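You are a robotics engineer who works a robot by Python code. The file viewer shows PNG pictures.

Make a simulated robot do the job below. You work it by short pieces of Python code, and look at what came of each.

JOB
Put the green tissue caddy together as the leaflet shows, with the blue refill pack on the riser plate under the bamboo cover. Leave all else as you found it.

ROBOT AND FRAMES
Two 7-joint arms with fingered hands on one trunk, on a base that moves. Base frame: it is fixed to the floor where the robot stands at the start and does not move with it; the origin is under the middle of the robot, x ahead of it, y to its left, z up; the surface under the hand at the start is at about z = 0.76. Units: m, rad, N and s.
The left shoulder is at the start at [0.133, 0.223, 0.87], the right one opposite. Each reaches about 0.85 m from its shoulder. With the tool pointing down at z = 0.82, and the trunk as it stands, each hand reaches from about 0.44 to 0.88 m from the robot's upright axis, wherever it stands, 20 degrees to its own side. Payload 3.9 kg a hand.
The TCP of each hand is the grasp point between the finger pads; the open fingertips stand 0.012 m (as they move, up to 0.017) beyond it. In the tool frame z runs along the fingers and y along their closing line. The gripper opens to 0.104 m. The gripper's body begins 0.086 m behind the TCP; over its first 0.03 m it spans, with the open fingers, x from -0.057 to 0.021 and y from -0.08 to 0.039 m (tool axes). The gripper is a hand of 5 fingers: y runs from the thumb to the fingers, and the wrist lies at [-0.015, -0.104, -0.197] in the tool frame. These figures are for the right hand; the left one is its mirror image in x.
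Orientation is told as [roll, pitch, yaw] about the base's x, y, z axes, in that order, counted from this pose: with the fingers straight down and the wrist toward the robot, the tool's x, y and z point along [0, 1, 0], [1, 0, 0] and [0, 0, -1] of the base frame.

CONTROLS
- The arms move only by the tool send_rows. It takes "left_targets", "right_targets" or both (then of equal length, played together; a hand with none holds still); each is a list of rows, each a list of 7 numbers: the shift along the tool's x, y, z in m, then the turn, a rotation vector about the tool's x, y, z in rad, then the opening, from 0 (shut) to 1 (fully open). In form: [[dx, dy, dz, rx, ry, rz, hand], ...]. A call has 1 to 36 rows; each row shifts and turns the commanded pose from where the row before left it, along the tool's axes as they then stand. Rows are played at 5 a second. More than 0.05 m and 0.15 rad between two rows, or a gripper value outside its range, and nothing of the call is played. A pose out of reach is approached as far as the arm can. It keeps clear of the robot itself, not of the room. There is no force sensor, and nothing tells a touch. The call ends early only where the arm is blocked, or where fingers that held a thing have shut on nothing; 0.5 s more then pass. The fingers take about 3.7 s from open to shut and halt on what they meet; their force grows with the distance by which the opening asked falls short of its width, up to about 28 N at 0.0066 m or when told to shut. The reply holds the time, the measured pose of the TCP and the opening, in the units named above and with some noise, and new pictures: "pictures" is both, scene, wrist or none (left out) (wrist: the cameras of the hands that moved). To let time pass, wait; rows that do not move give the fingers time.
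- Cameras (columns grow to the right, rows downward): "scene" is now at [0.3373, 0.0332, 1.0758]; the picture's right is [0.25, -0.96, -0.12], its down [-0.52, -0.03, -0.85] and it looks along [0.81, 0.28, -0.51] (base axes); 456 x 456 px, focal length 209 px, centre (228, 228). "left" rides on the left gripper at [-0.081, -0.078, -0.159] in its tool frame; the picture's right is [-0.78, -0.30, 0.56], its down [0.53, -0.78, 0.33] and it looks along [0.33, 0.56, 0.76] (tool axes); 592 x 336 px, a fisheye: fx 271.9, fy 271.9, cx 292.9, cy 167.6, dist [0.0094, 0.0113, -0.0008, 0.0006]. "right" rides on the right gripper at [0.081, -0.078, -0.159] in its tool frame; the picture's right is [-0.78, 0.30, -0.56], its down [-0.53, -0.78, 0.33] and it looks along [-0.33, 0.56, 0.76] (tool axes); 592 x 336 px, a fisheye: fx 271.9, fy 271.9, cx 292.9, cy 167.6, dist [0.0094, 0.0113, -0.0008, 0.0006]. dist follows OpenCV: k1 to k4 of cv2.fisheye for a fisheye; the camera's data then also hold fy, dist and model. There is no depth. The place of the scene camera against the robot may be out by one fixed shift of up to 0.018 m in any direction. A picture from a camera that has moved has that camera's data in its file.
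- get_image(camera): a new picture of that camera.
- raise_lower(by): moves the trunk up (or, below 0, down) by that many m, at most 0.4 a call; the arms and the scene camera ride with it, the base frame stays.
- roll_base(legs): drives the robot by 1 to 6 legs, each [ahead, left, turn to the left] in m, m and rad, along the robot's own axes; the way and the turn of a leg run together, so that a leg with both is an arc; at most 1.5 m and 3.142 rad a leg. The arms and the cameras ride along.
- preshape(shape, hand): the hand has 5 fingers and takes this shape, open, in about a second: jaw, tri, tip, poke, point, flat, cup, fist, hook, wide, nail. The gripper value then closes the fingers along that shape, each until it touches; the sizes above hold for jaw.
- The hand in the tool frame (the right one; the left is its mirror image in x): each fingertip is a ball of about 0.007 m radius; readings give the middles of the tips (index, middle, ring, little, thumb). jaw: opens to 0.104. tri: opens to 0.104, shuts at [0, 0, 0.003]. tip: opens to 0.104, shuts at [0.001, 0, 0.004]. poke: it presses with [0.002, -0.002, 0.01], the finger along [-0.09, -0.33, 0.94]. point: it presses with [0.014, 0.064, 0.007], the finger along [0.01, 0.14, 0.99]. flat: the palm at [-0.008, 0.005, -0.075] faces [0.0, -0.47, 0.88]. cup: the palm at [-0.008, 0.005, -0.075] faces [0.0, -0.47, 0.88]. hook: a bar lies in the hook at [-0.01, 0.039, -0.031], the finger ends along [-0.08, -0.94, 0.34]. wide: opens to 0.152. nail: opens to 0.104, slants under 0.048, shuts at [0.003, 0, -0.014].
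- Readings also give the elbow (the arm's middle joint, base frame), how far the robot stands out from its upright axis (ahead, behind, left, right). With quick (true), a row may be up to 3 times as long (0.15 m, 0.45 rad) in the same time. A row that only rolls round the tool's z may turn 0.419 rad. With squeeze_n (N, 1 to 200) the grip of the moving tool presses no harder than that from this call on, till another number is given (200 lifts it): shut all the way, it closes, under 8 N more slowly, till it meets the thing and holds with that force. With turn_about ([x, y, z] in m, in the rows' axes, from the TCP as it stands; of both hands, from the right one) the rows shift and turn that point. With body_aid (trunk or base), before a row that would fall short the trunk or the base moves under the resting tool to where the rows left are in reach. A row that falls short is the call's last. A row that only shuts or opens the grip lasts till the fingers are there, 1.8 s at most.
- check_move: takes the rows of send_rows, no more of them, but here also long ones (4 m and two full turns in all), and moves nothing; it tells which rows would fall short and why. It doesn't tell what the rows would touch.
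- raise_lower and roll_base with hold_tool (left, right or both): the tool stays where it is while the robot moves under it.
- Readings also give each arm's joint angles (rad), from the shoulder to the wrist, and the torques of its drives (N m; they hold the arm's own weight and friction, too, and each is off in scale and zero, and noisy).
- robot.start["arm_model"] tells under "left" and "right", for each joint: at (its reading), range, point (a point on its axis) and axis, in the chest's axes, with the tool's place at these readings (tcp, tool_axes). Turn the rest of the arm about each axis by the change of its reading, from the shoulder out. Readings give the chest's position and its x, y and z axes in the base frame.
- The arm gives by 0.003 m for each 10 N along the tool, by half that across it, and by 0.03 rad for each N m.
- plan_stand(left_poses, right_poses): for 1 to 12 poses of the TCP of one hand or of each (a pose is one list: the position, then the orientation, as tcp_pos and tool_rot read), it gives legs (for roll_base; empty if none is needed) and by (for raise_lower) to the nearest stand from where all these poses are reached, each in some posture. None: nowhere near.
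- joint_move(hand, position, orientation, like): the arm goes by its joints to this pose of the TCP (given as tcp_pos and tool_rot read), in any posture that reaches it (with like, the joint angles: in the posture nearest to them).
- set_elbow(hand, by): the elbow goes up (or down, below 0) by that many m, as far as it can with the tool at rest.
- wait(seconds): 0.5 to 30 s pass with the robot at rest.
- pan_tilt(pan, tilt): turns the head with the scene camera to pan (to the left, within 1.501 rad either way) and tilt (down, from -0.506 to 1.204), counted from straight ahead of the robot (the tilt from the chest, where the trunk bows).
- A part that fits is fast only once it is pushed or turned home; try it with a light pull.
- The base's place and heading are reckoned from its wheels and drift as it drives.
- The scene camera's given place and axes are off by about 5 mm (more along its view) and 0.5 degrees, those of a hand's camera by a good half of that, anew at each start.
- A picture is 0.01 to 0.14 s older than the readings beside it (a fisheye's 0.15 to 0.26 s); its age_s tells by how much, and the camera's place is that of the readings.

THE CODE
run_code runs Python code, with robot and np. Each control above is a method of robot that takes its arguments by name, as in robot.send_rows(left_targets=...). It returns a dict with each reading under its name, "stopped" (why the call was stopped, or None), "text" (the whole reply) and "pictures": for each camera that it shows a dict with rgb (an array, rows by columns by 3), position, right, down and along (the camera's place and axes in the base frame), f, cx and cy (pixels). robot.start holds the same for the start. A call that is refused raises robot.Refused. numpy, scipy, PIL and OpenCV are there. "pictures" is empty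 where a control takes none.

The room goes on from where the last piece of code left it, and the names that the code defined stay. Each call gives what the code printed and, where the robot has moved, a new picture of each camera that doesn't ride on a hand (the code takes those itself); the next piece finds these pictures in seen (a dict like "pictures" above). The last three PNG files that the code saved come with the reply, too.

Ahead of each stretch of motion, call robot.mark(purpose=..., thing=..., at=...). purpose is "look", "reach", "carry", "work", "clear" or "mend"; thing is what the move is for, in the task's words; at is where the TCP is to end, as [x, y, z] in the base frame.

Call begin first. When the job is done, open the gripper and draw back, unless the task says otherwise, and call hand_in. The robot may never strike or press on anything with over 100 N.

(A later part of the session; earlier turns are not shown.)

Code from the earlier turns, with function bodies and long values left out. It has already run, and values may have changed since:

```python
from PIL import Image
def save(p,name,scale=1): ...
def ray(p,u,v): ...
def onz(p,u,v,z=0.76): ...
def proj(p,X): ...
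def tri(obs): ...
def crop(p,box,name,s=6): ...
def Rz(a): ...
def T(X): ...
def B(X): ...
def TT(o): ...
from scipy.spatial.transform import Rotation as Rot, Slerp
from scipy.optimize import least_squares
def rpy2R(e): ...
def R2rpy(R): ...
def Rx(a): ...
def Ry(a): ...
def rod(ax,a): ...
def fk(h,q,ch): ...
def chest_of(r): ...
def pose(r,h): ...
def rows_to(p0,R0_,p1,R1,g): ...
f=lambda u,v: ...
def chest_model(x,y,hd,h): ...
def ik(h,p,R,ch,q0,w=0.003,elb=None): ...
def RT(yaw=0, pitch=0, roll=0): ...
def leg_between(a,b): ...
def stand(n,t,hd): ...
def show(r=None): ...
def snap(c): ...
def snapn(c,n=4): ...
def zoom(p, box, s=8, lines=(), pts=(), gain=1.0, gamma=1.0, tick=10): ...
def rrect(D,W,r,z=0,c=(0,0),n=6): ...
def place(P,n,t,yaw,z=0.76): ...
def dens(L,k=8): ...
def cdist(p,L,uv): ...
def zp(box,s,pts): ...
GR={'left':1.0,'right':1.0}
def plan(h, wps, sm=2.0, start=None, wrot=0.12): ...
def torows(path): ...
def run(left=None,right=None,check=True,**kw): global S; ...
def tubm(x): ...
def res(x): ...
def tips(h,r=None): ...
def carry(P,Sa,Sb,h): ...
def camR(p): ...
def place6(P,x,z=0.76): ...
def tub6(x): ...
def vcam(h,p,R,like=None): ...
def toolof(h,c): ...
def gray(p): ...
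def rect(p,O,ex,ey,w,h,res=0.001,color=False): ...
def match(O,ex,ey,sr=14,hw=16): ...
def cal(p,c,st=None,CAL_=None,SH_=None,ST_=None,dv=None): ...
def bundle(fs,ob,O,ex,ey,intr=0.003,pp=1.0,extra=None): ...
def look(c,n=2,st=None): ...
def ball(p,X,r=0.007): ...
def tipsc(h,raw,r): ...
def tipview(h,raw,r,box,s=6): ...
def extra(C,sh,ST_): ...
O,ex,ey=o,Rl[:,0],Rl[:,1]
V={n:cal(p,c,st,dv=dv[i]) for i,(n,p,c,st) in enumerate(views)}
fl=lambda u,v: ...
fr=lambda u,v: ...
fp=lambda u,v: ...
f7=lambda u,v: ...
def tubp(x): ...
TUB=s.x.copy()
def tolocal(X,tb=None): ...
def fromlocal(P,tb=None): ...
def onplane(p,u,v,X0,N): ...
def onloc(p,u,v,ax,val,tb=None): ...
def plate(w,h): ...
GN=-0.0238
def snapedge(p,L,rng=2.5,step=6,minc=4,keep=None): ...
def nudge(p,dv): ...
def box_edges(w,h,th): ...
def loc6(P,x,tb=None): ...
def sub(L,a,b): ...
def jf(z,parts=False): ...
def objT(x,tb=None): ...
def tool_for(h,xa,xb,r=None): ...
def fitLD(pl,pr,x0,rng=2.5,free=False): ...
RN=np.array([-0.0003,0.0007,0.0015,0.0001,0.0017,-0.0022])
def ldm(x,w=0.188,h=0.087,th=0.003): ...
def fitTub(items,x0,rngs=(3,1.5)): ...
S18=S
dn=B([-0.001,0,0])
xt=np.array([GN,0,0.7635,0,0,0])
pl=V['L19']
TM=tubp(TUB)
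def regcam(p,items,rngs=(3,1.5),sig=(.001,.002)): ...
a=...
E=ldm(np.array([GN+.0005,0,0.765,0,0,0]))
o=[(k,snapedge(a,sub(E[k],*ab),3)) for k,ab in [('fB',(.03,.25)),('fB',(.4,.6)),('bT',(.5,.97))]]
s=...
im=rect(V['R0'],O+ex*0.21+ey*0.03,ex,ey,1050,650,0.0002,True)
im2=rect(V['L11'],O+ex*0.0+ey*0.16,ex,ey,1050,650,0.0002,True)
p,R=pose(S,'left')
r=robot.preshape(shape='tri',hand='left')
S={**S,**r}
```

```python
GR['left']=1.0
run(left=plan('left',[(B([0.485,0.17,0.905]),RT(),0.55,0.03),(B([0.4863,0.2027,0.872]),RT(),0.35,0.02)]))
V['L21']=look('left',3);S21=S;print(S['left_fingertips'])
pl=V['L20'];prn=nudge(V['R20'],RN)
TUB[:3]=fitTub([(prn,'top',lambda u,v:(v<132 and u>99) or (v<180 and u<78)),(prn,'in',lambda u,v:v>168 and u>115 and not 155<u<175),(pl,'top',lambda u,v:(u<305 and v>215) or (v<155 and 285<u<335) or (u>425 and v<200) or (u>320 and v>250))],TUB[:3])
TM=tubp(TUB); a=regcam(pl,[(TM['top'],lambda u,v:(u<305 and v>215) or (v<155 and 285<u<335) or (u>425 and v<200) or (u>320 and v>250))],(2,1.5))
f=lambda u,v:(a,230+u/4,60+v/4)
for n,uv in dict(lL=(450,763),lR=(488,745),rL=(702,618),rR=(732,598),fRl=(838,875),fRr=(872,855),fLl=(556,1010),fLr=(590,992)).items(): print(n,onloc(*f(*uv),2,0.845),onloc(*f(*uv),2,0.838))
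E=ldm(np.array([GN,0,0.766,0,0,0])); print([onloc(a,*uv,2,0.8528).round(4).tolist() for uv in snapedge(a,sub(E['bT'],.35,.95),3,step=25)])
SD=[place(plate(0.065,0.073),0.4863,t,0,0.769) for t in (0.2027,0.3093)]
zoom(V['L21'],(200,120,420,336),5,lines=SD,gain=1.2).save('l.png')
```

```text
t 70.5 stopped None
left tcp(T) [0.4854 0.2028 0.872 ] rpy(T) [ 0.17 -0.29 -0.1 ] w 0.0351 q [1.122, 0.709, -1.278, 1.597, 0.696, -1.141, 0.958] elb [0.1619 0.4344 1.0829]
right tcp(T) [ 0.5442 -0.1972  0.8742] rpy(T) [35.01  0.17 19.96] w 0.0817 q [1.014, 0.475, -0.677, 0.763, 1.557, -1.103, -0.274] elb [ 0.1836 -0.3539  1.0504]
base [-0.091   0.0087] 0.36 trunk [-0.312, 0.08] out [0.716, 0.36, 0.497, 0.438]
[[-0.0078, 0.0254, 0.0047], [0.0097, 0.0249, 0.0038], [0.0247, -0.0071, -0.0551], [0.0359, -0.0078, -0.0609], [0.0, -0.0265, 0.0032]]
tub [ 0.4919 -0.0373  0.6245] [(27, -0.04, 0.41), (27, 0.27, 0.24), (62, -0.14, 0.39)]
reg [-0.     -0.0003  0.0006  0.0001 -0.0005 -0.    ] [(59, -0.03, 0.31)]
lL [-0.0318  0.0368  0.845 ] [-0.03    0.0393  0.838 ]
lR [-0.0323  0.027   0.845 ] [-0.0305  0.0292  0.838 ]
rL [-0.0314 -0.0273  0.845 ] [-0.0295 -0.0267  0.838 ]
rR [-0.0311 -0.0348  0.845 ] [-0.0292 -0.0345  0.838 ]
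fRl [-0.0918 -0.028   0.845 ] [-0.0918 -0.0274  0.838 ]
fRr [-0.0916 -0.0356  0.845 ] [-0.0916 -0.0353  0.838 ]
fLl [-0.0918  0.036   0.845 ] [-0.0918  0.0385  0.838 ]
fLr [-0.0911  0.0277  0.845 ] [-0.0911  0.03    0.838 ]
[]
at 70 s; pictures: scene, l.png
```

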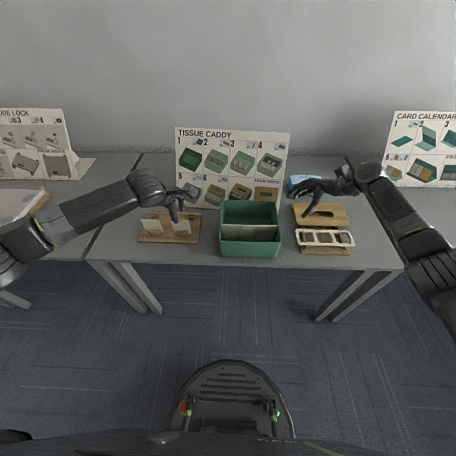

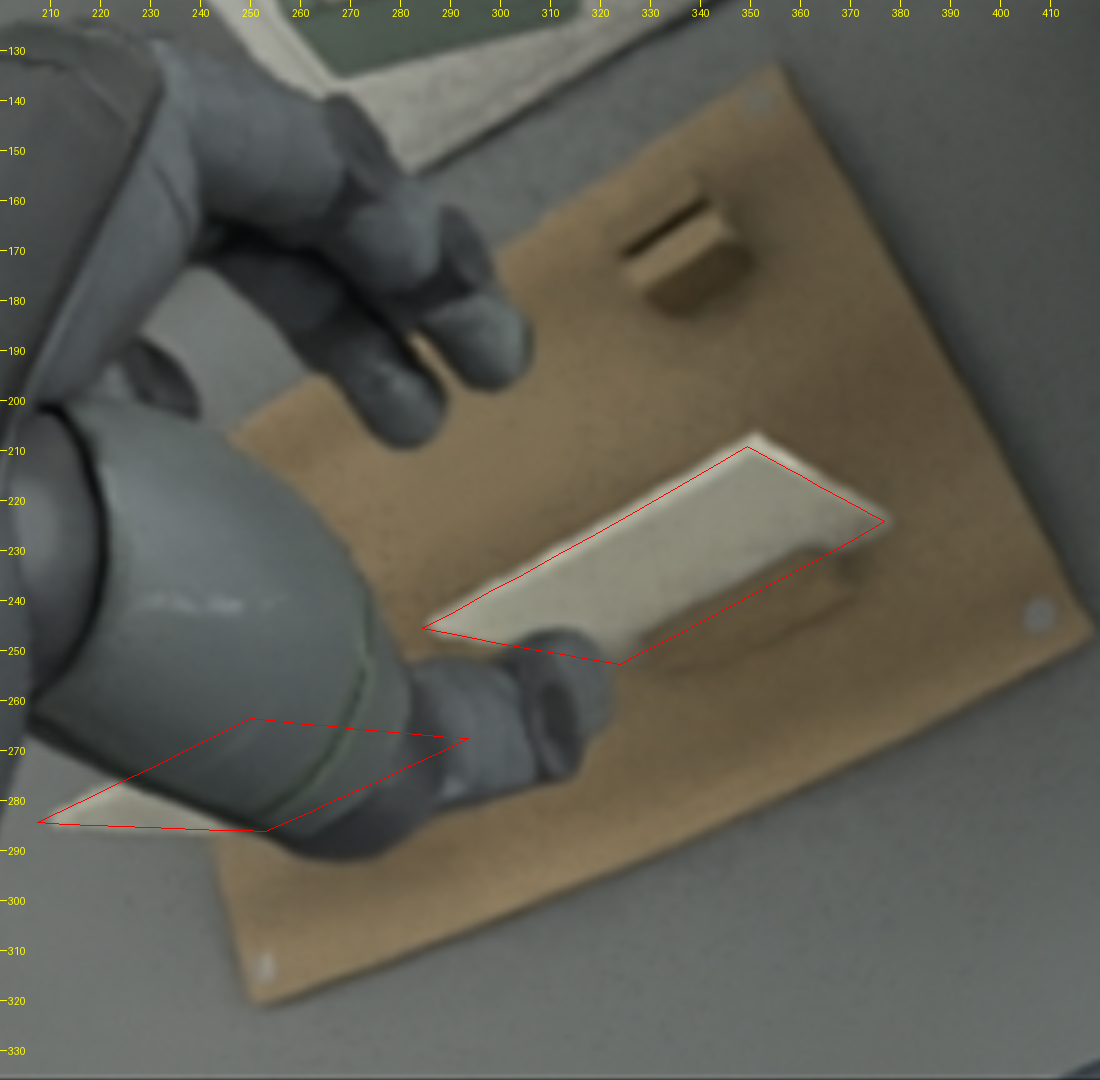

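```python
g=B([0.4866,0.2022,0.830])
ok=run(left=plan('left',[(g,RT(),0.2,0.015),(None,None,0.0,1),(None,None,0.0,1,2)],sm=1.5),squeeze_n=15)
print(S['left_fingertips']); S22=S; V['L22']=look('left',1)
SN=-0.0592
tg=fromlocal([SN,-0.0317,0.928])
robot.mark(purpose='carry',thing='first short divider',at=(tg-[0,0,0.10]).tolist())
p,R=pose(S,'left')
if ok:
    run(left=plan('left',[(p+[0,0,0.025],RT(),0,0.012),(p+[0,0,0.112],RT(-12),0,0.03),(tg+B([0.005,0.02,0.014]),RT(-85),0,0.035),(tg,RT(-89.4),0,0.015)],wrot=0.14))
    print(S['left_fingertips'])
    V['L23']=look('left',3);V['R23']=look('right',3);S23=S
    sd=carry(SD[0],S22,S23,'left')
    zoom(V['L23'],(150,60,450,336),4,lines=[sd]+list(tubp(TUB).values())[::2],gain=1.2).save('l.png')
    zoom(nudge(V['R23'],RN),(0,60,270,320),4,lines=[sd]+list(tubp(TUB).values())[::2],gain=1.1).save('r.png')
```

```text
t 74.0 stopped None
left tcp(T) [0.4859 0.203  0.8295] rpy(T) [-0.29 -0.06  0.53] w 0.0004 q [1.052, 0.679, -1.288, 1.529, 0.635, -1.063, 0.979] elb [0.157  0.4209 1.061 ]
right tcp(T) [ 0.5442 -0.1972  0.8742] rpy(T) [35.01  0.17 19.96] w 0.0817 q [1.014, 0.475, -0.677, 0.763, 1.557, -1.103, -0.274] elb [ 0.1836 -0.3539  1.0504]
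base [-0.091   0.0087] 0.36 trunk [-0.312, 0.08] out [0.716, 0.36, 0.489, 0.438]
[[-0.0075, 0.006, 0.0048], [0.0084, 0.007, 0.0033], [0.025, -0.0067, -0.0627], [0.0361, -0.0079, -0.0677], [-0.0001, -0.0058, 0.002]]
t 78.8 stopped None
left tcp(T) [ 0.4341 -0.0716  0.9287] rpy(T) [ -0.23   0.17 -89.54] w 0.0004 q [1.29, 0.136, -1.244, 1.098, 1.59, -1.176, -0.738] elb [0.2411 0.2576 1.1057]
right tcp(T) [ 0.5443 -0.198   0.874 ] rpy(T) [35.07  0.23 19.9 ] w 0.0817 q [1.014, 0.475, -0.677, 0.764, 1.557, -1.103, -0.272] elb [ 0.1836 -0.3539  1.0504]
base [-0.091   0.0087] 0.36 trunk [-0.312, 0.08] out [0.716, 0.359, 0.325, 0.439]
[[-0.0089, 0.0055, 0.0048], [0.0081, 0.0061, 0.0029], [0.0248, -0.0038, -0.065], [0.037, -0.0047, -0.071], [-0.0001, -0.0058, 0.002]]
at 79 s; pictures: scene, l.png, r.png
```

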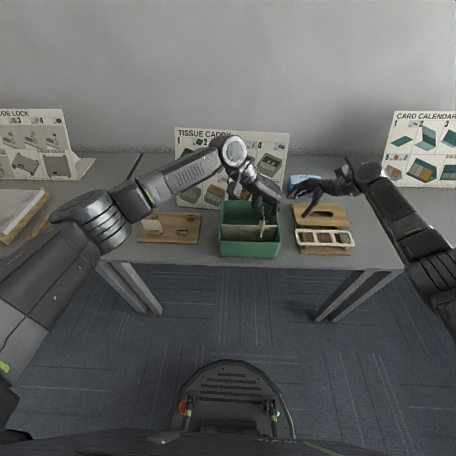

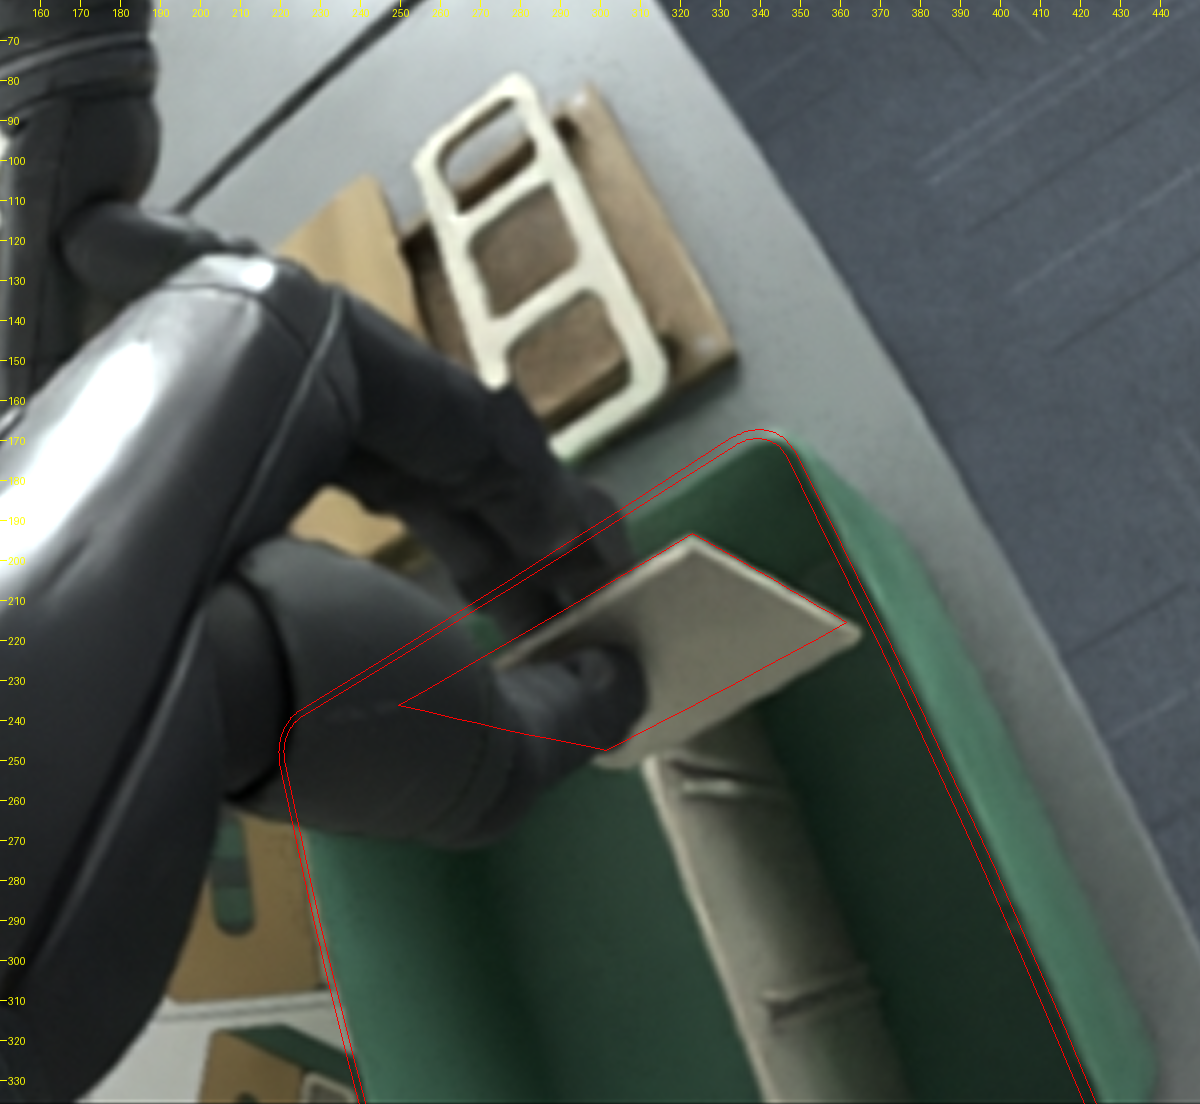

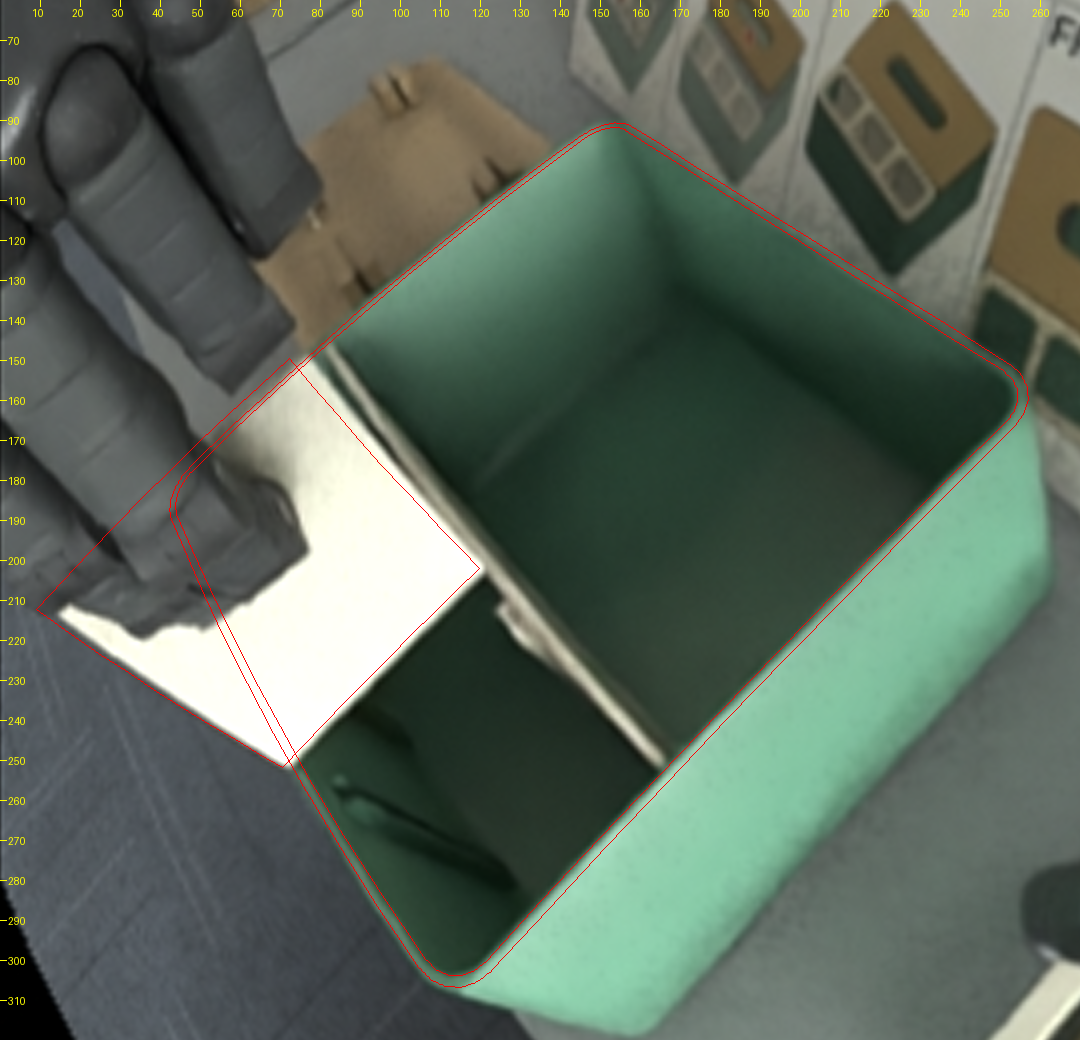

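```python
SW,SHh=0.0648,0.073; LDN=-0.0250
def sdm(x,w=None,h=None): return {k:loc6(v,x) for k,v in box_edges(w or SW,h or SHh,0.003).items()}
def statics(ldn=None):
    M=tubp(TUB); M.update({'ld'+k:v for k,v in ldm(np.array([LDN if ldn is None else ldn,0,0.766,0,0,0])).items()}); return M
def genfit(cams,model,x0,xs,specs,prior=None,rngs=(3,1.5),sig=(.0015,.002),dv0=None,manual=()):
    # specs: (cam idx, key, (a,b) or None, keep, max range)
    nx=len(x0); z=np.r_[x0,np.zeros(6*len(cams)) if dv0 is None else np.ravel(dv0)]
    cs=lambda z:[nudge(c,z[nx+6*i:nx+6*i+6]) for i,c in enumerate(cams)]
    for rg in rngs:
        M=model(z[:nx]); C=cs(z)
        o=[(i,k,snapedge(C[i],sub(M[k],*ab) if ab else M[k],min(rg,mr),step=4,keep=kp)) for i,k,ab,kp,mr in specs] if rg else []
        o=[e for e in o if len(e[2])]+list(manual)
        def f(z,parts=False):
            M=model(z[:nx]); C=cs(z); r=[cdist(C[i],M[k],uv) for i,k,uv in o]
            if parts: print([(i,k,len(e),float(e.mean().round(2)),float(e.std().round(2))) for (i,k,uv),e in zip(o,r)])
            return np.concatenate(r+[z[nx:]/np.tile(np.repeat(sig,3),len(cams))*.8]+([prior(z[:nx])] if prior else []))
        z=least_squares(f,z,x_scale=np.r_[xs,[.01]*(6*len(cams))],loss='soft_l1',f_scale=.5,max_nfev=60).x
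    f(z,True); print('x',z[:nx],'dv',z[nx:]); return z[:nx],cs(z),z[nx:]
def sdmodel(x): return {**statics(x[8]),**sdm(x[:6],x[6],x[7])}
sdprior=lambda x:(x[6:]-[SW,SHh,LDN])/.002
XS=[.01]*3+[1]*3+[.01]*3
cams=[V['L23'],nudge(V['R23'],RN)]
man=[(0,'bT',zp((150,60),4,[(670,545),(520,643)])),(0,'bR',zp((150,60),4,[(720,548),(850,620)])),(0,'fB',zp((150,60),4,[(840,652),(640,758)])),
     (0,'top',zp((150,60),4,[(640,512),(740,447),(768,436),(312,850),(365,1090)])),(0,'in',zp((150,60),4,[(815,490),(950,765),(1080,1070)])),(0,'ldbT',zp((150,60),4,[(655,810),(760,1085)])),
     (1,'bB',zp((0,60),4,[(310,752),(470,588)])),(1,'bR',zp((0,60),4,[(80,633),(260,753)])),(1,'fL',zp((0,60),4,[(320,372),(380,445)])),(1,'fT',zp((0,60),4,[(280,376),(62,608)])),(1,'ldfT',zp((0,60),4,[(580,682),(650,758)]))]
x,cs,dv=genfit(cams,sdmodel,np.r_[SN,-0.03,0.868,0,0,-90,SW,SHh,LDN],XS,[],sdprior,rngs=(0,),manual=man+[(1,'top',snapedge(cams[1],tubp(TUB)['top'],2,keep=lambda u,v:(v<132 and u>99))),(1,'in',snapedge(cams[1],tubp(TUB)['in'],2,keep=lambda u,v:v>168 and u>115 and not 155<u<175))])
sdspec=[(0,'bT',(.4,.95),None,3),(0,'bR',(.05,.95),None,3),(0,'fB',(.2,.95),None,3),(0,'top',None,lambda u,v:(312<u<345 and v<195) or (u<260 and v>272),3),(0,'in',None,lambda u,v:u>345 and not 205<v<230,3),(0,'ldbT',None,lambda u,v:v>258,2),
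        (1,'bB',(.07,.93),None,3),(1,'bR',(.05,.95),None,3),(1,'fL',(.6,.97),None,1.2),(1,'fT',(.03,.25),None,2),(1,'top',None,lambda u,v:(v<132 and u>99) or (u<105 and v>262),2),(1,'in',None,lambda u,v:v>168 and u>115 and not 155<u<175,2),(1,'ldfT',(.83,.97),None,2)]
x,cs,dv=genfit(cams,sdmodel,x,XS,sdspec,sdprior,rngs=(2.5,1.5),dv0=dv)
print(tolocal(loc6(plate(x[6],x[7]),x[:6]))[:4],'gap',-TUB[3]/2+TUB[8],x[8]-.0015)
M=sdmodel(x); M.pop('bot')
zoom(cs[0],(200,140,450,336),5,lines=M.values(),gain=1.3).save('l.png'); zoom(cs[1],(0,120,200,320),5,lines=M.values(),gain=1).save('r.png')
```

```text
[(0, 'bT', 2, -0.02, 0.14), (0, 'bR', 2, 0.45, 0.4), (0, 'fB', 2, 0.3, 0.99), (0, 'top', 5, -0.24, 0.44), (0, 'in', 3, -0.11, 0.47), (0, 'ldbT', 2, -0.23, 0.52), (1, 'bB', 2, 0.11, 0.14), (1, 'bR', 2, 0.27, 0.32), (1, 'fL', 2, 0.02, 0.02), (1, 'fT', 2, -0.69, 1.25), (1, 'ldfT', 2, -0.01, 0.06), (1, 'top', 20, 0.11, 0.53), (1, 'in', 27, 0.03, 0.31)]
x [ -0.0565  -0.0334   0.8671  -0.9664   1.8836 -88.8969   0.065    0.0725  -0.0242] dv [ 0.0027 -0.001   0.0021 -0.0007 -0.0006  0.0003  0.0001  0.0008  0.     -0.0009 -0.0007 -0.0002]
[(0, 'bT', 12, 0.02, 0.17), (0, 'bR', 11, 0.25, 0.18), (0, 'fB', 13, -0.03, 0.28), (0, 'top', 22, -0.12, 0.31), (0, 'in', 38, -0.04, 0.34), (0, 'ldbT', 20, -0.13, 0.23), (1, 'bB', 15, 0.02, 0.11), (1, 'bR', 16, 0.15, 0.08), (1, 'fL', 7, -0.01, 0.03), (1, 'fT', 5, -0.02, 0.28), (1, 'top', 43, 0.02, 0.34), (1, 'in', 41, 0.07, 0.29), (1, 'ldfT', 7, 0.23, 0.05)]
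x [ -0.0568  -0.0338   0.8684  -1.7663   2.1875 -89.396    0.0644   0.0716  -0.0242] dv [ 0.0047 -0.0008  0.0007 -0.008   0.     -0.0008  0.0002  0.0009  0.0005 -0.0017 -0.0018  0.0005]
[[-0.0246 -0.0334  0.8674]
 [-0.089  -0.0342  0.8694]
 [-0.0868 -0.0369  0.9409]
 [-0.0224 -0.0361  0.9389]] gap -0.09232622232304855 -0.025652925675904742
at 79 s; pictures: l.png, r.png
```

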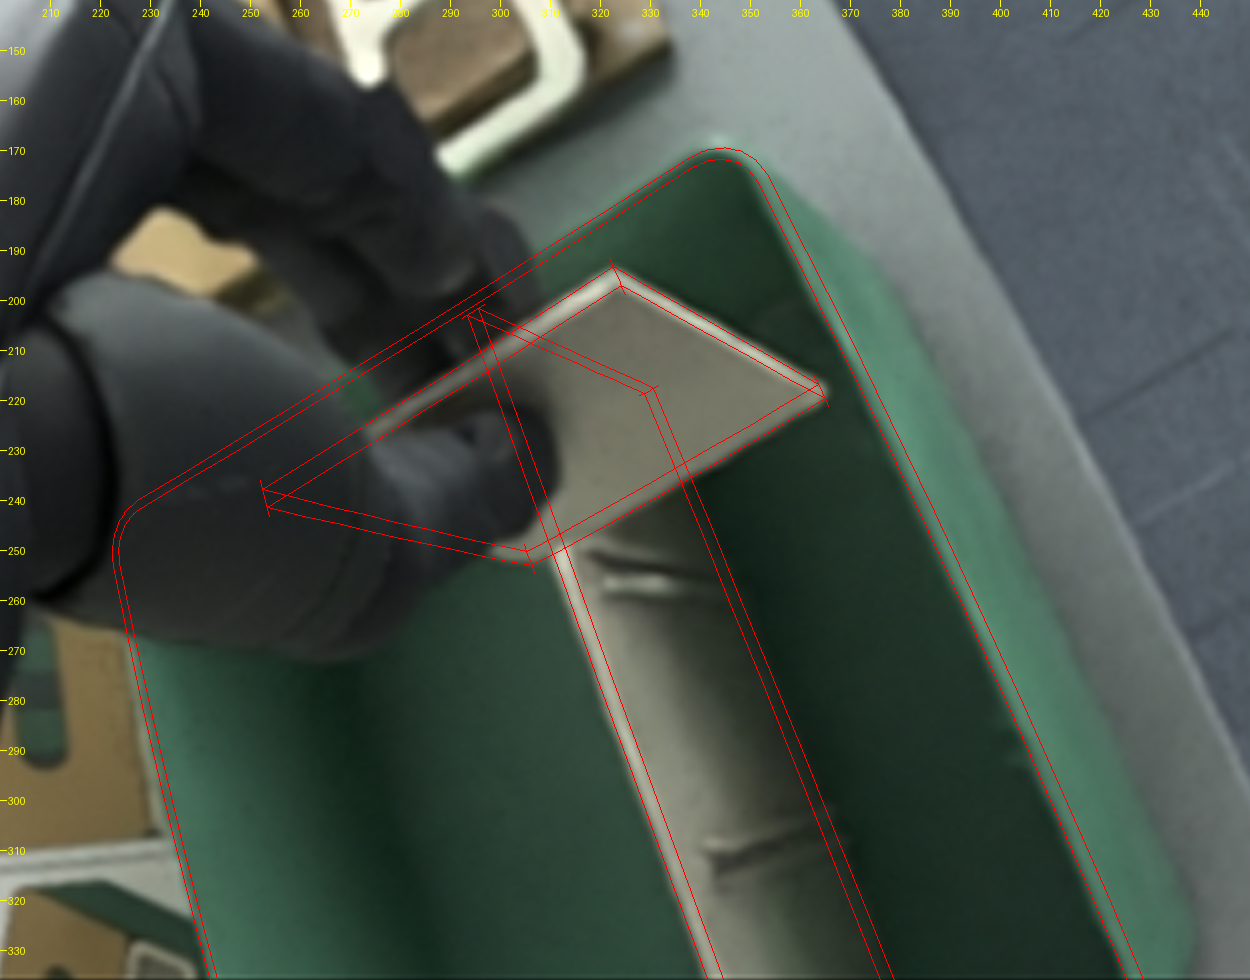

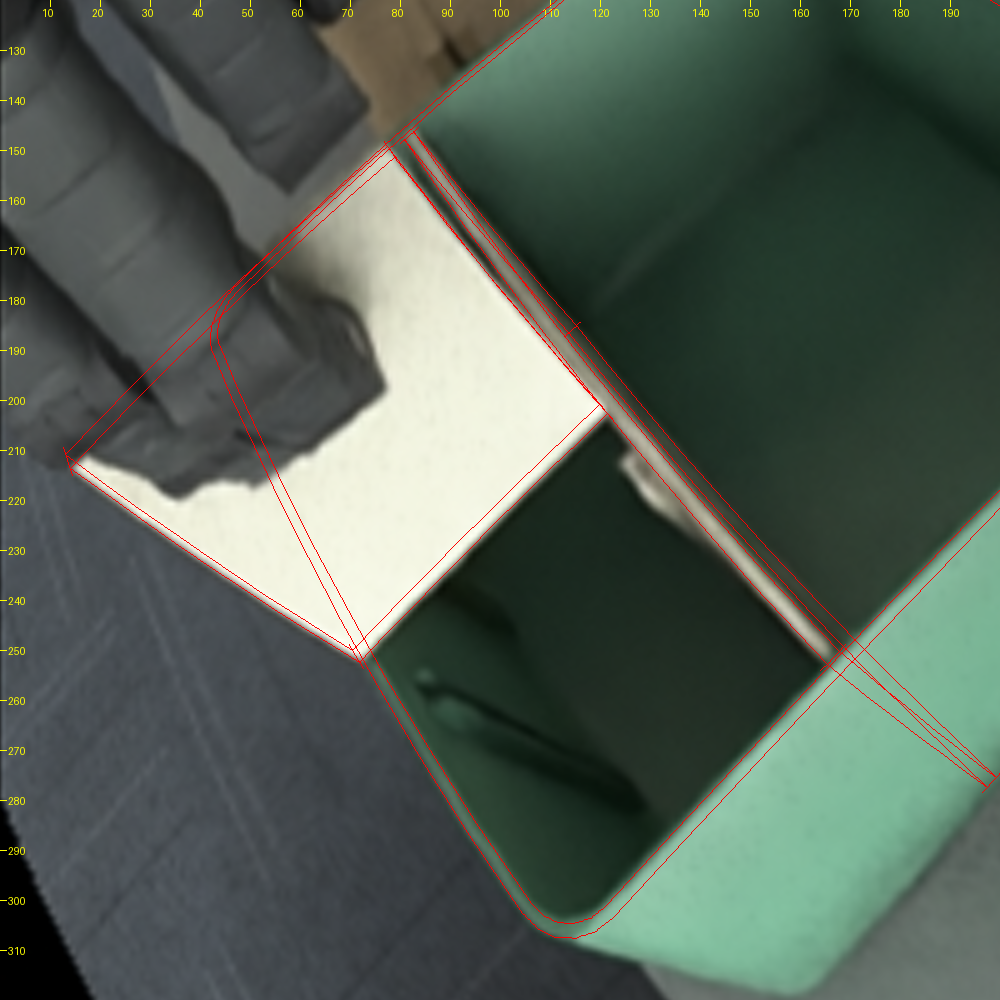

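```python
SW,SHh,LDN=0.0645,0.072,-0.0242
def sd_enter(xl,t,c=-0.059):
    xs=[[c-.0035,t,0.860,-5,0,-90],[c-.003,t,0.8530,-6,0,-90],[c+.002,t,0.8530,-6,0,-90],[c+.002,t,0.8495,-0.5,0,-90],[c+.0015,t,0.8465,0,0,-90]]
    return run(left=plan('left',[(*tool_for('left',xl,np.array(v)),0,0.004,1.3) for v in xs],wrot=0.045,sm=1)),np.array(xs[-1])
ok,xt=sd_enter(x[:6],-0.0317)
V['L24']=look('left',2);V['R24']=look('right',2);S24=S
def track(pr): TUB[:3]=fitTub([(pr,'top',lambda u,v:(v<125 and u>112) or (u<105 and v>270)),(pr,'in',lambda u,v:v>168 and u>115 and not 155<u<175)],TUB[:3])
RN2=RN+dv[6:]
cams=[V['L24'],nudge(V['R24'],RN2)]; track(cams[1])
x,cs,dv=genfit(cams,sdmodel,np.r_[xt,SW,SHh,LDN],XS,sdspec,sdprior,rngs=(3,1.5),dv0=np.r_[dv[:6],np.zeros(6)])
print(tolocal(loc6(plate(x[6],x[7]),x[:6]))[:4],'gap',-TUB[3]/2+TUB[8],x[8]-.0015)
M=sdmodel(x); M.pop('bot')
zoom(cs[0],(250,150,420,320),6,gain=1.5,gamma=.9).save('l.png'); zoom(cs[1],(0,120,200,320),5,lines=M.values(),gain=1).save('r.png')
```

```text
t 81.1 stopped None
left tcp(T) [ 0.4308 -0.0652  0.9055] rpy(T) [  1.38  -2.18 -90.17] w 0.0005 q [1.241, 0.182, -1.26, 1.143, 1.595, -1.1, -0.782] elb [0.2339 0.2723 1.0884]
right tcp(T) [ 0.5444 -0.198   0.874 ] rpy(T) [35.12  0.17 19.73] w 0.0817 q [1.014, 0.475, -0.677, 0.763, 1.559, -1.103, -0.276] elb [ 0.1836 -0.3539  1.0504]
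base [-0.091   0.0087] 0.36 trunk [-0.312, 0.08] out [0.716, 0.359, 0.339, 0.439]
tub [ 0.4918 -0.0372  0.6706] [(24, 0.02, 0.36), (27, 0.01, 0.32)]
[(0, 'bT', 12, 0.02, 0.2), (0, 'bR', 11, 0.41, 0.15), (0, 'fB', 13, 0.04, 0.3), (0, 'top', 22, -0.31, 0.48), (0, 'in', 36, -0.03, 0.35), (0, 'ldbT', 19, -0.2, 0.24), (1, 'bB', 14, 0.01, 0.1), (1, 'bR', 14, 0.31, 0.09), (1, 'fL', 6, 0.01, 0.1), (1, 'fT', 5, 0.03, 0.26), (1, 'top', 43, 0.02, 0.37), (1, 'in', 41, 0.07, 0.28), (1, 'ldfT', 7, 0.41, 0.07)]
x [ -0.0571  -0.0301   0.8486   0.5831   0.8265 -87.1214   0.0647   0.0717  -0.0229] dv [ 0.0049  0.0003  0.0018 -0.0089 -0.0002 -0.0003  0.      0.0001  0.0006 -0.0015 -0.0011  0.0012]
[[-0.0249 -0.0285  0.8489]
 [-0.0894 -0.0317  0.8483]
 [-0.0901 -0.0328  0.92  ]
 [-0.0255 -0.0296  0.9206]] gap -0.09232622232304855 -0.02442631311694308
at 81 s; pictures: scene, l.png, r.png
```

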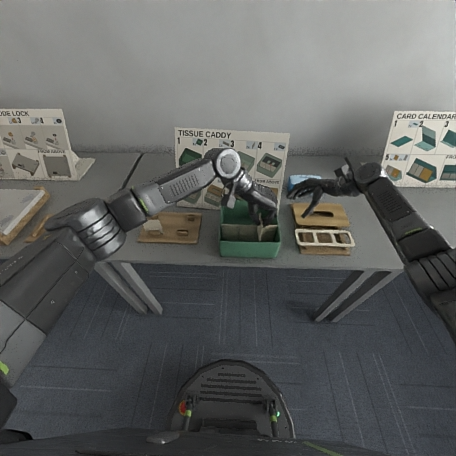

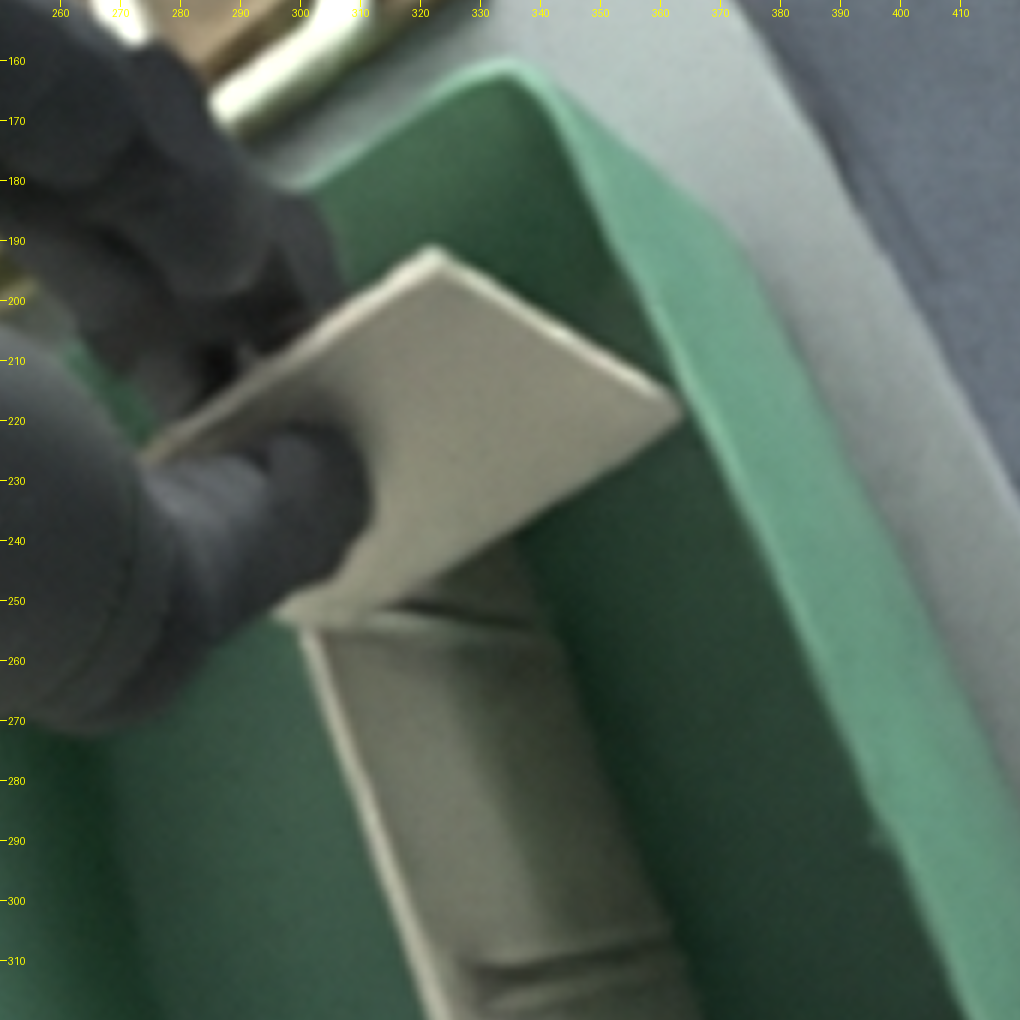

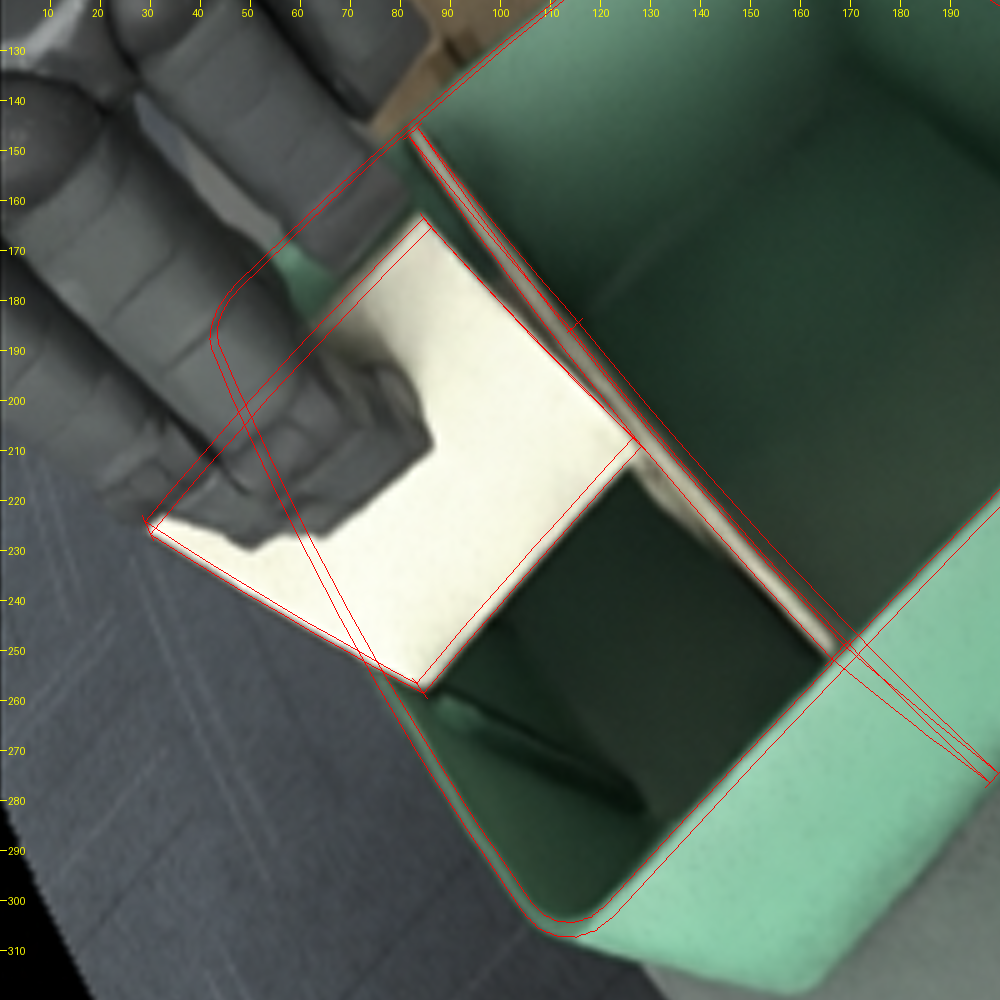

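```python
CMD={h:pose(S,h) for h in ('left','right')}
_run=run
def run(left=None,right=None,press=False,**kw):
    ok=_run(left,right,**kw)
    for h,pth in (('left',left),('right',right)):
        if pth is None: continue
        pm,Rm=pose(S,h)
        if not ok: CMD[h]=(pm,Rm); continue
        p,R=CMD[h]
        for r in torows(pth): p=p+R@r[:3]; R=R@Rot.from_rotvec(r[3:6]).as_matrix()
        e=Rot.from_matrix(Rm@R.T).as_rotvec(); print(h,'meas-cmd mm',(T(pm-p)*1000).round(1),'deg',np.degrees(T(e)).round(2))
        k=0 if press else 0.35
        CMD[h]=(p+k*(pm-p),Rot.from_rotvec(k*e).as_matrix()@R)
    return ok
_plan=plan
def plan(h,wps,**kw): return _plan(h,wps,start=kw.pop('start',None) or CMD[h],**kw)
xl=x[:6]; LDN=-0.0235
xs=[[-0.058,-0.0308,0.8498,0,0.4,-88.5],[-0.058,-0.0319,0.849,0,0,-90],[-0.058,-0.0319,0.838,0,0,-90]]
run(left=plan('left',[(*tool_for('left',xl,np.array(v)),0,0.003,1.3) for v in xs],wrot=0.03,sm=1))
V['L25']=look('left',2);V['R25']=look('right',2);S25=S
cams=[V['L25'],nudge(V['R25'],RN2)]; track(cams[1])
x,cs,dv=genfit(cams,sdmodel,np.r_[xs[-1],SW,SHh,LDN],XS,sdspec,sdprior,rngs=(4,1.5),dv0=dv)
print(tolocal(loc6(plate(x[6],x[7]),x[:6]))[:4])
M=sdmodel(x); M.pop('bot')
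zoom(cs[0],(250,150,420,320),6,gain=1.5,gamma=.9).save('l.png'); zoom(cs[1],(0,120,200,320),5,lines=[M[k] for k in ('fT','bB','bR')],gain=1.1,gamma=.8).save('r.png')
```

```text
t 82.9 stopped None
left tcp(T) [ 0.4307 -0.0681  0.8941] rpy(T) [  0.74  -2.98 -93.03] w 0.0 q [1.218, 0.159, -1.243, 1.084, 1.628, -1.121, -0.881] elb [0.233  0.2652 1.0831]
right tcp(T) [ 0.5443 -0.198   0.874 ] rpy(T) [35.12  0.17 19.84] w 0.0817 q [1.014, 0.475, -0.677, 0.763, 1.557, -1.103, -0.274] elb [ 0.1836 -0.3539  1.0504]
base [-0.091   0.0087] 0.36 trunk [-0.312, 0.08] out [0.716, 0.359, 0.332, 0.439]
left meas-cmd mm [ 0.  -2.1 -0.8] deg [ 0.07  0.1  -0.02]
tub [ 0.4918 -0.0374  0.6226] [(23, 0.03, 0.37), (27, 0.0, 0.36)]
[(0, 'bT', 12, 0.02, 0.18), (0, 'bR', 10, 0.27, 0.24), (0, 'fB', 12, -0.01, 0.16), (0, 'top', 20, -0.17, 0.57), (0, 'in', 33, -0.03, 0.34), (0, 'ldbT', 19, -0.1, 0.18), (1, 'bB', 14, 0.0, 0.09), (1, 'bR', 13, 0.24, 0.22), (1, 'fL', 6, 0.01, 0.08), (1, 'fT', 4, 0.02, 0.21), (1, 'top', 42, 0.01, 0.35), (1, 'in', 41, 0.04, 0.3), (1, 'ldfT', 7, 0.27, 0.09)]
x [ -0.0589  -0.0314   0.838    0.1519  -0.6802 -89.5545   0.0647   0.0717  -0.024 ] dv [ 0.0046 -0.0006  0.0016 -0.0086 -0.0003  0.0002  0.0002  0.0001  0.0007 -0.0018 -0.0005  0.0008]
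[[-0.0265 -0.0311  0.8381]
 [-0.0912 -0.0316  0.8379]
 [-0.0914 -0.0308  0.9096]
 [-0.0267 -0.0303  0.9098]]
at 83 s; pictures: scene, l.png, r.png
```

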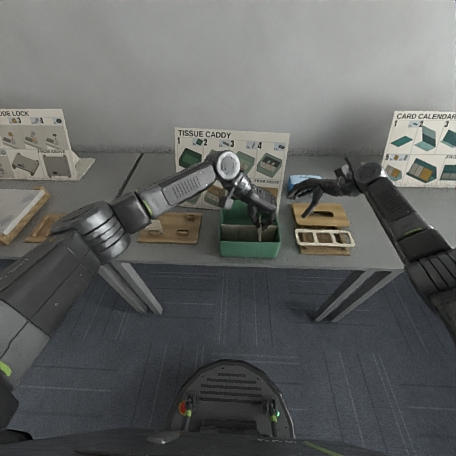

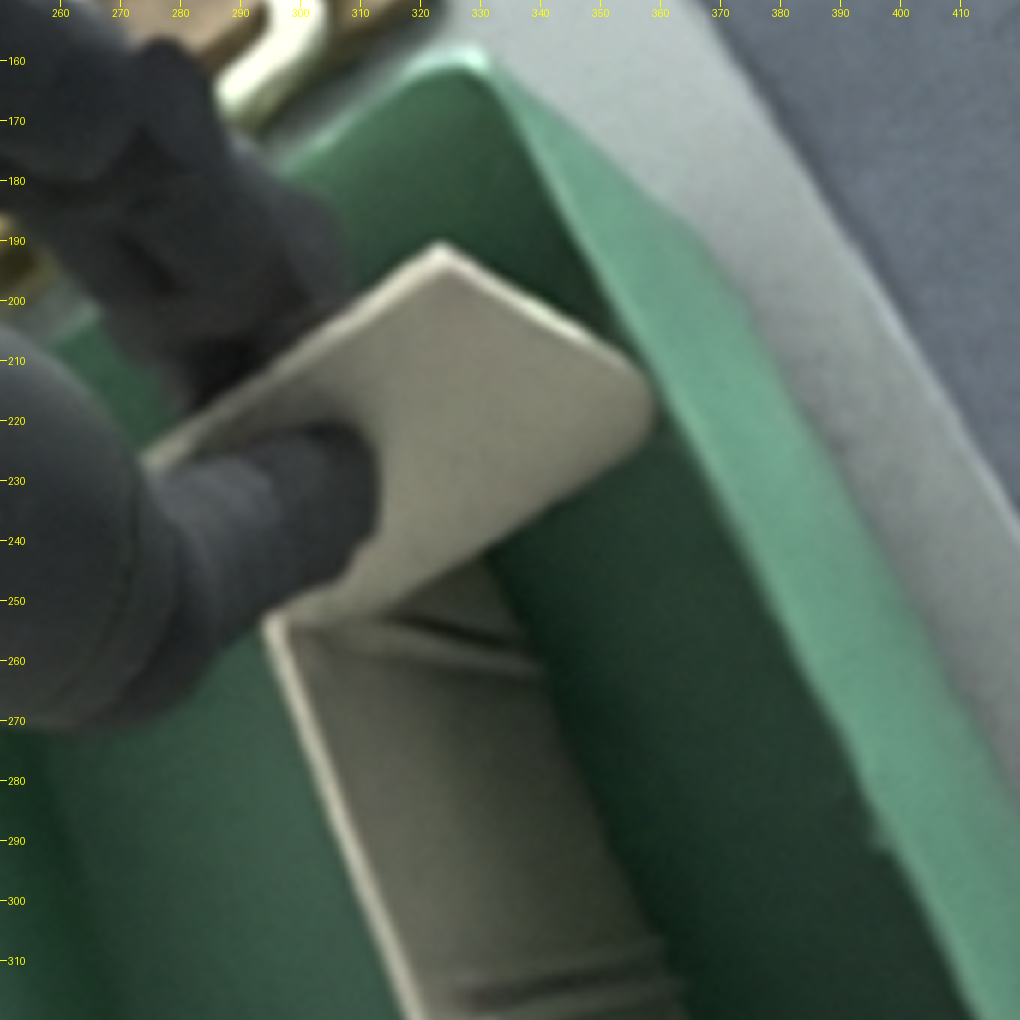

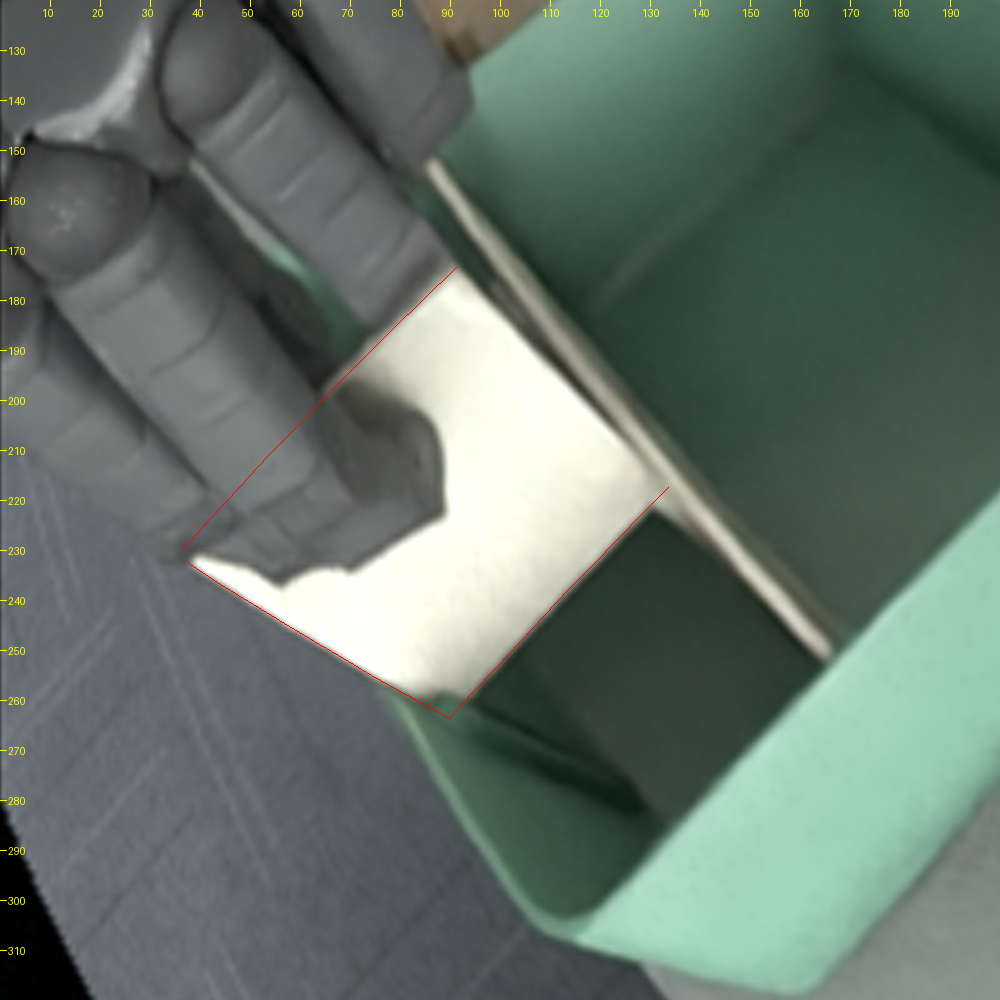

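```python
p,R=pose(S23,'left'); c=nudge(V['R23'],RN2)
for yy in (0.005,0.015,0.025): print([((onplane(c,u/4,60+v/4,p+yy*R[:,1],R[:,1])-p)@R).round(4).tolist() for u,v in [(232,392),(297,327)]])
xl=x[:6]; tq=S['left_joint torques']
run(left=plan('left',[(*tool_for('left',xl,np.array([-0.0588,-0.0314,0.777,0,0,-90])),0,0.012),(*tool_for('left',xl,np.array([-0.0588,-0.0314,0.7635,0,0,-90])),0,0.004)],sm=1.5),press=True)
print(tq,S['left_joint torques'],S['left_fingertips'])
V['L26']=look('left',1);V['R26']=look('right',1);S26=S
M=sdm(np.array([-0.0588,-0.0317,0.766,0,0,-90]))
zoom(nudge(V['L26'],dv[:6]),(170,100,420,336),4,lines=[M[k] for k in ('fT','fB')],gain=1.5,gamma=.9).save('l.png'); zoom(nudge(V['R26'],RN2),(0,120,200,320),5,lines=[M[k] for k in ('fT','bB')],gain=1.1,gamma=.8).save('r.png')
```

```text
[[0.0219, 0.005, -0.0186], [0.0375, 0.005, -0.0196]]
[[0.0233, 0.015, -0.0249], [0.038, 0.015, -0.0258]]
[[0.0247, 0.025, -0.0312], [0.0385, 0.025, -0.032]]
t 85.3 stopped None
left tcp(T) [ 0.4314 -0.0682  0.8261] rpy(T) [  0.74  -2.18 -93.37] w 0.0001 q [1.122, 0.087, -1.246, 0.92, 1.6, -1.066, -1.03] elb [0.2209 0.242  1.0536]
right tcp(T) [ 0.5439 -0.199   0.8729] rpy(T) [34.89  0.29 19.9 ] w 0.0817 q [1.016, 0.473, -0.677, 0.756, 1.559, -1.103, -0.279] elb [ 0.1836 -0.3539  1.0452]
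base [-0.091   0.0088] 0.36 trunk [-0.312, 0.08] out [0.715, 0.36, 0.31, 0.438]
left meas-cmd mm [0.5 0.6 6.5] deg [ 0.12 -0.21  0.1 ]
[16.13, -2.09, 6.25, 2.56, 0.36, 0.67, -0.09] [12.57, -2.68, 2.4, 1.63, -0.14, 0.35, -0.18] [[-0.0092, 0.006, 0.0036], [0.005, 0.005, 0.003], [0.0248, -0.0038, -0.065], [0.037, -0.0047, -0.071], [-0.0009, -0.0072, 0.0012]]
at 85 s; pictures: scene, l.png, r.png
```

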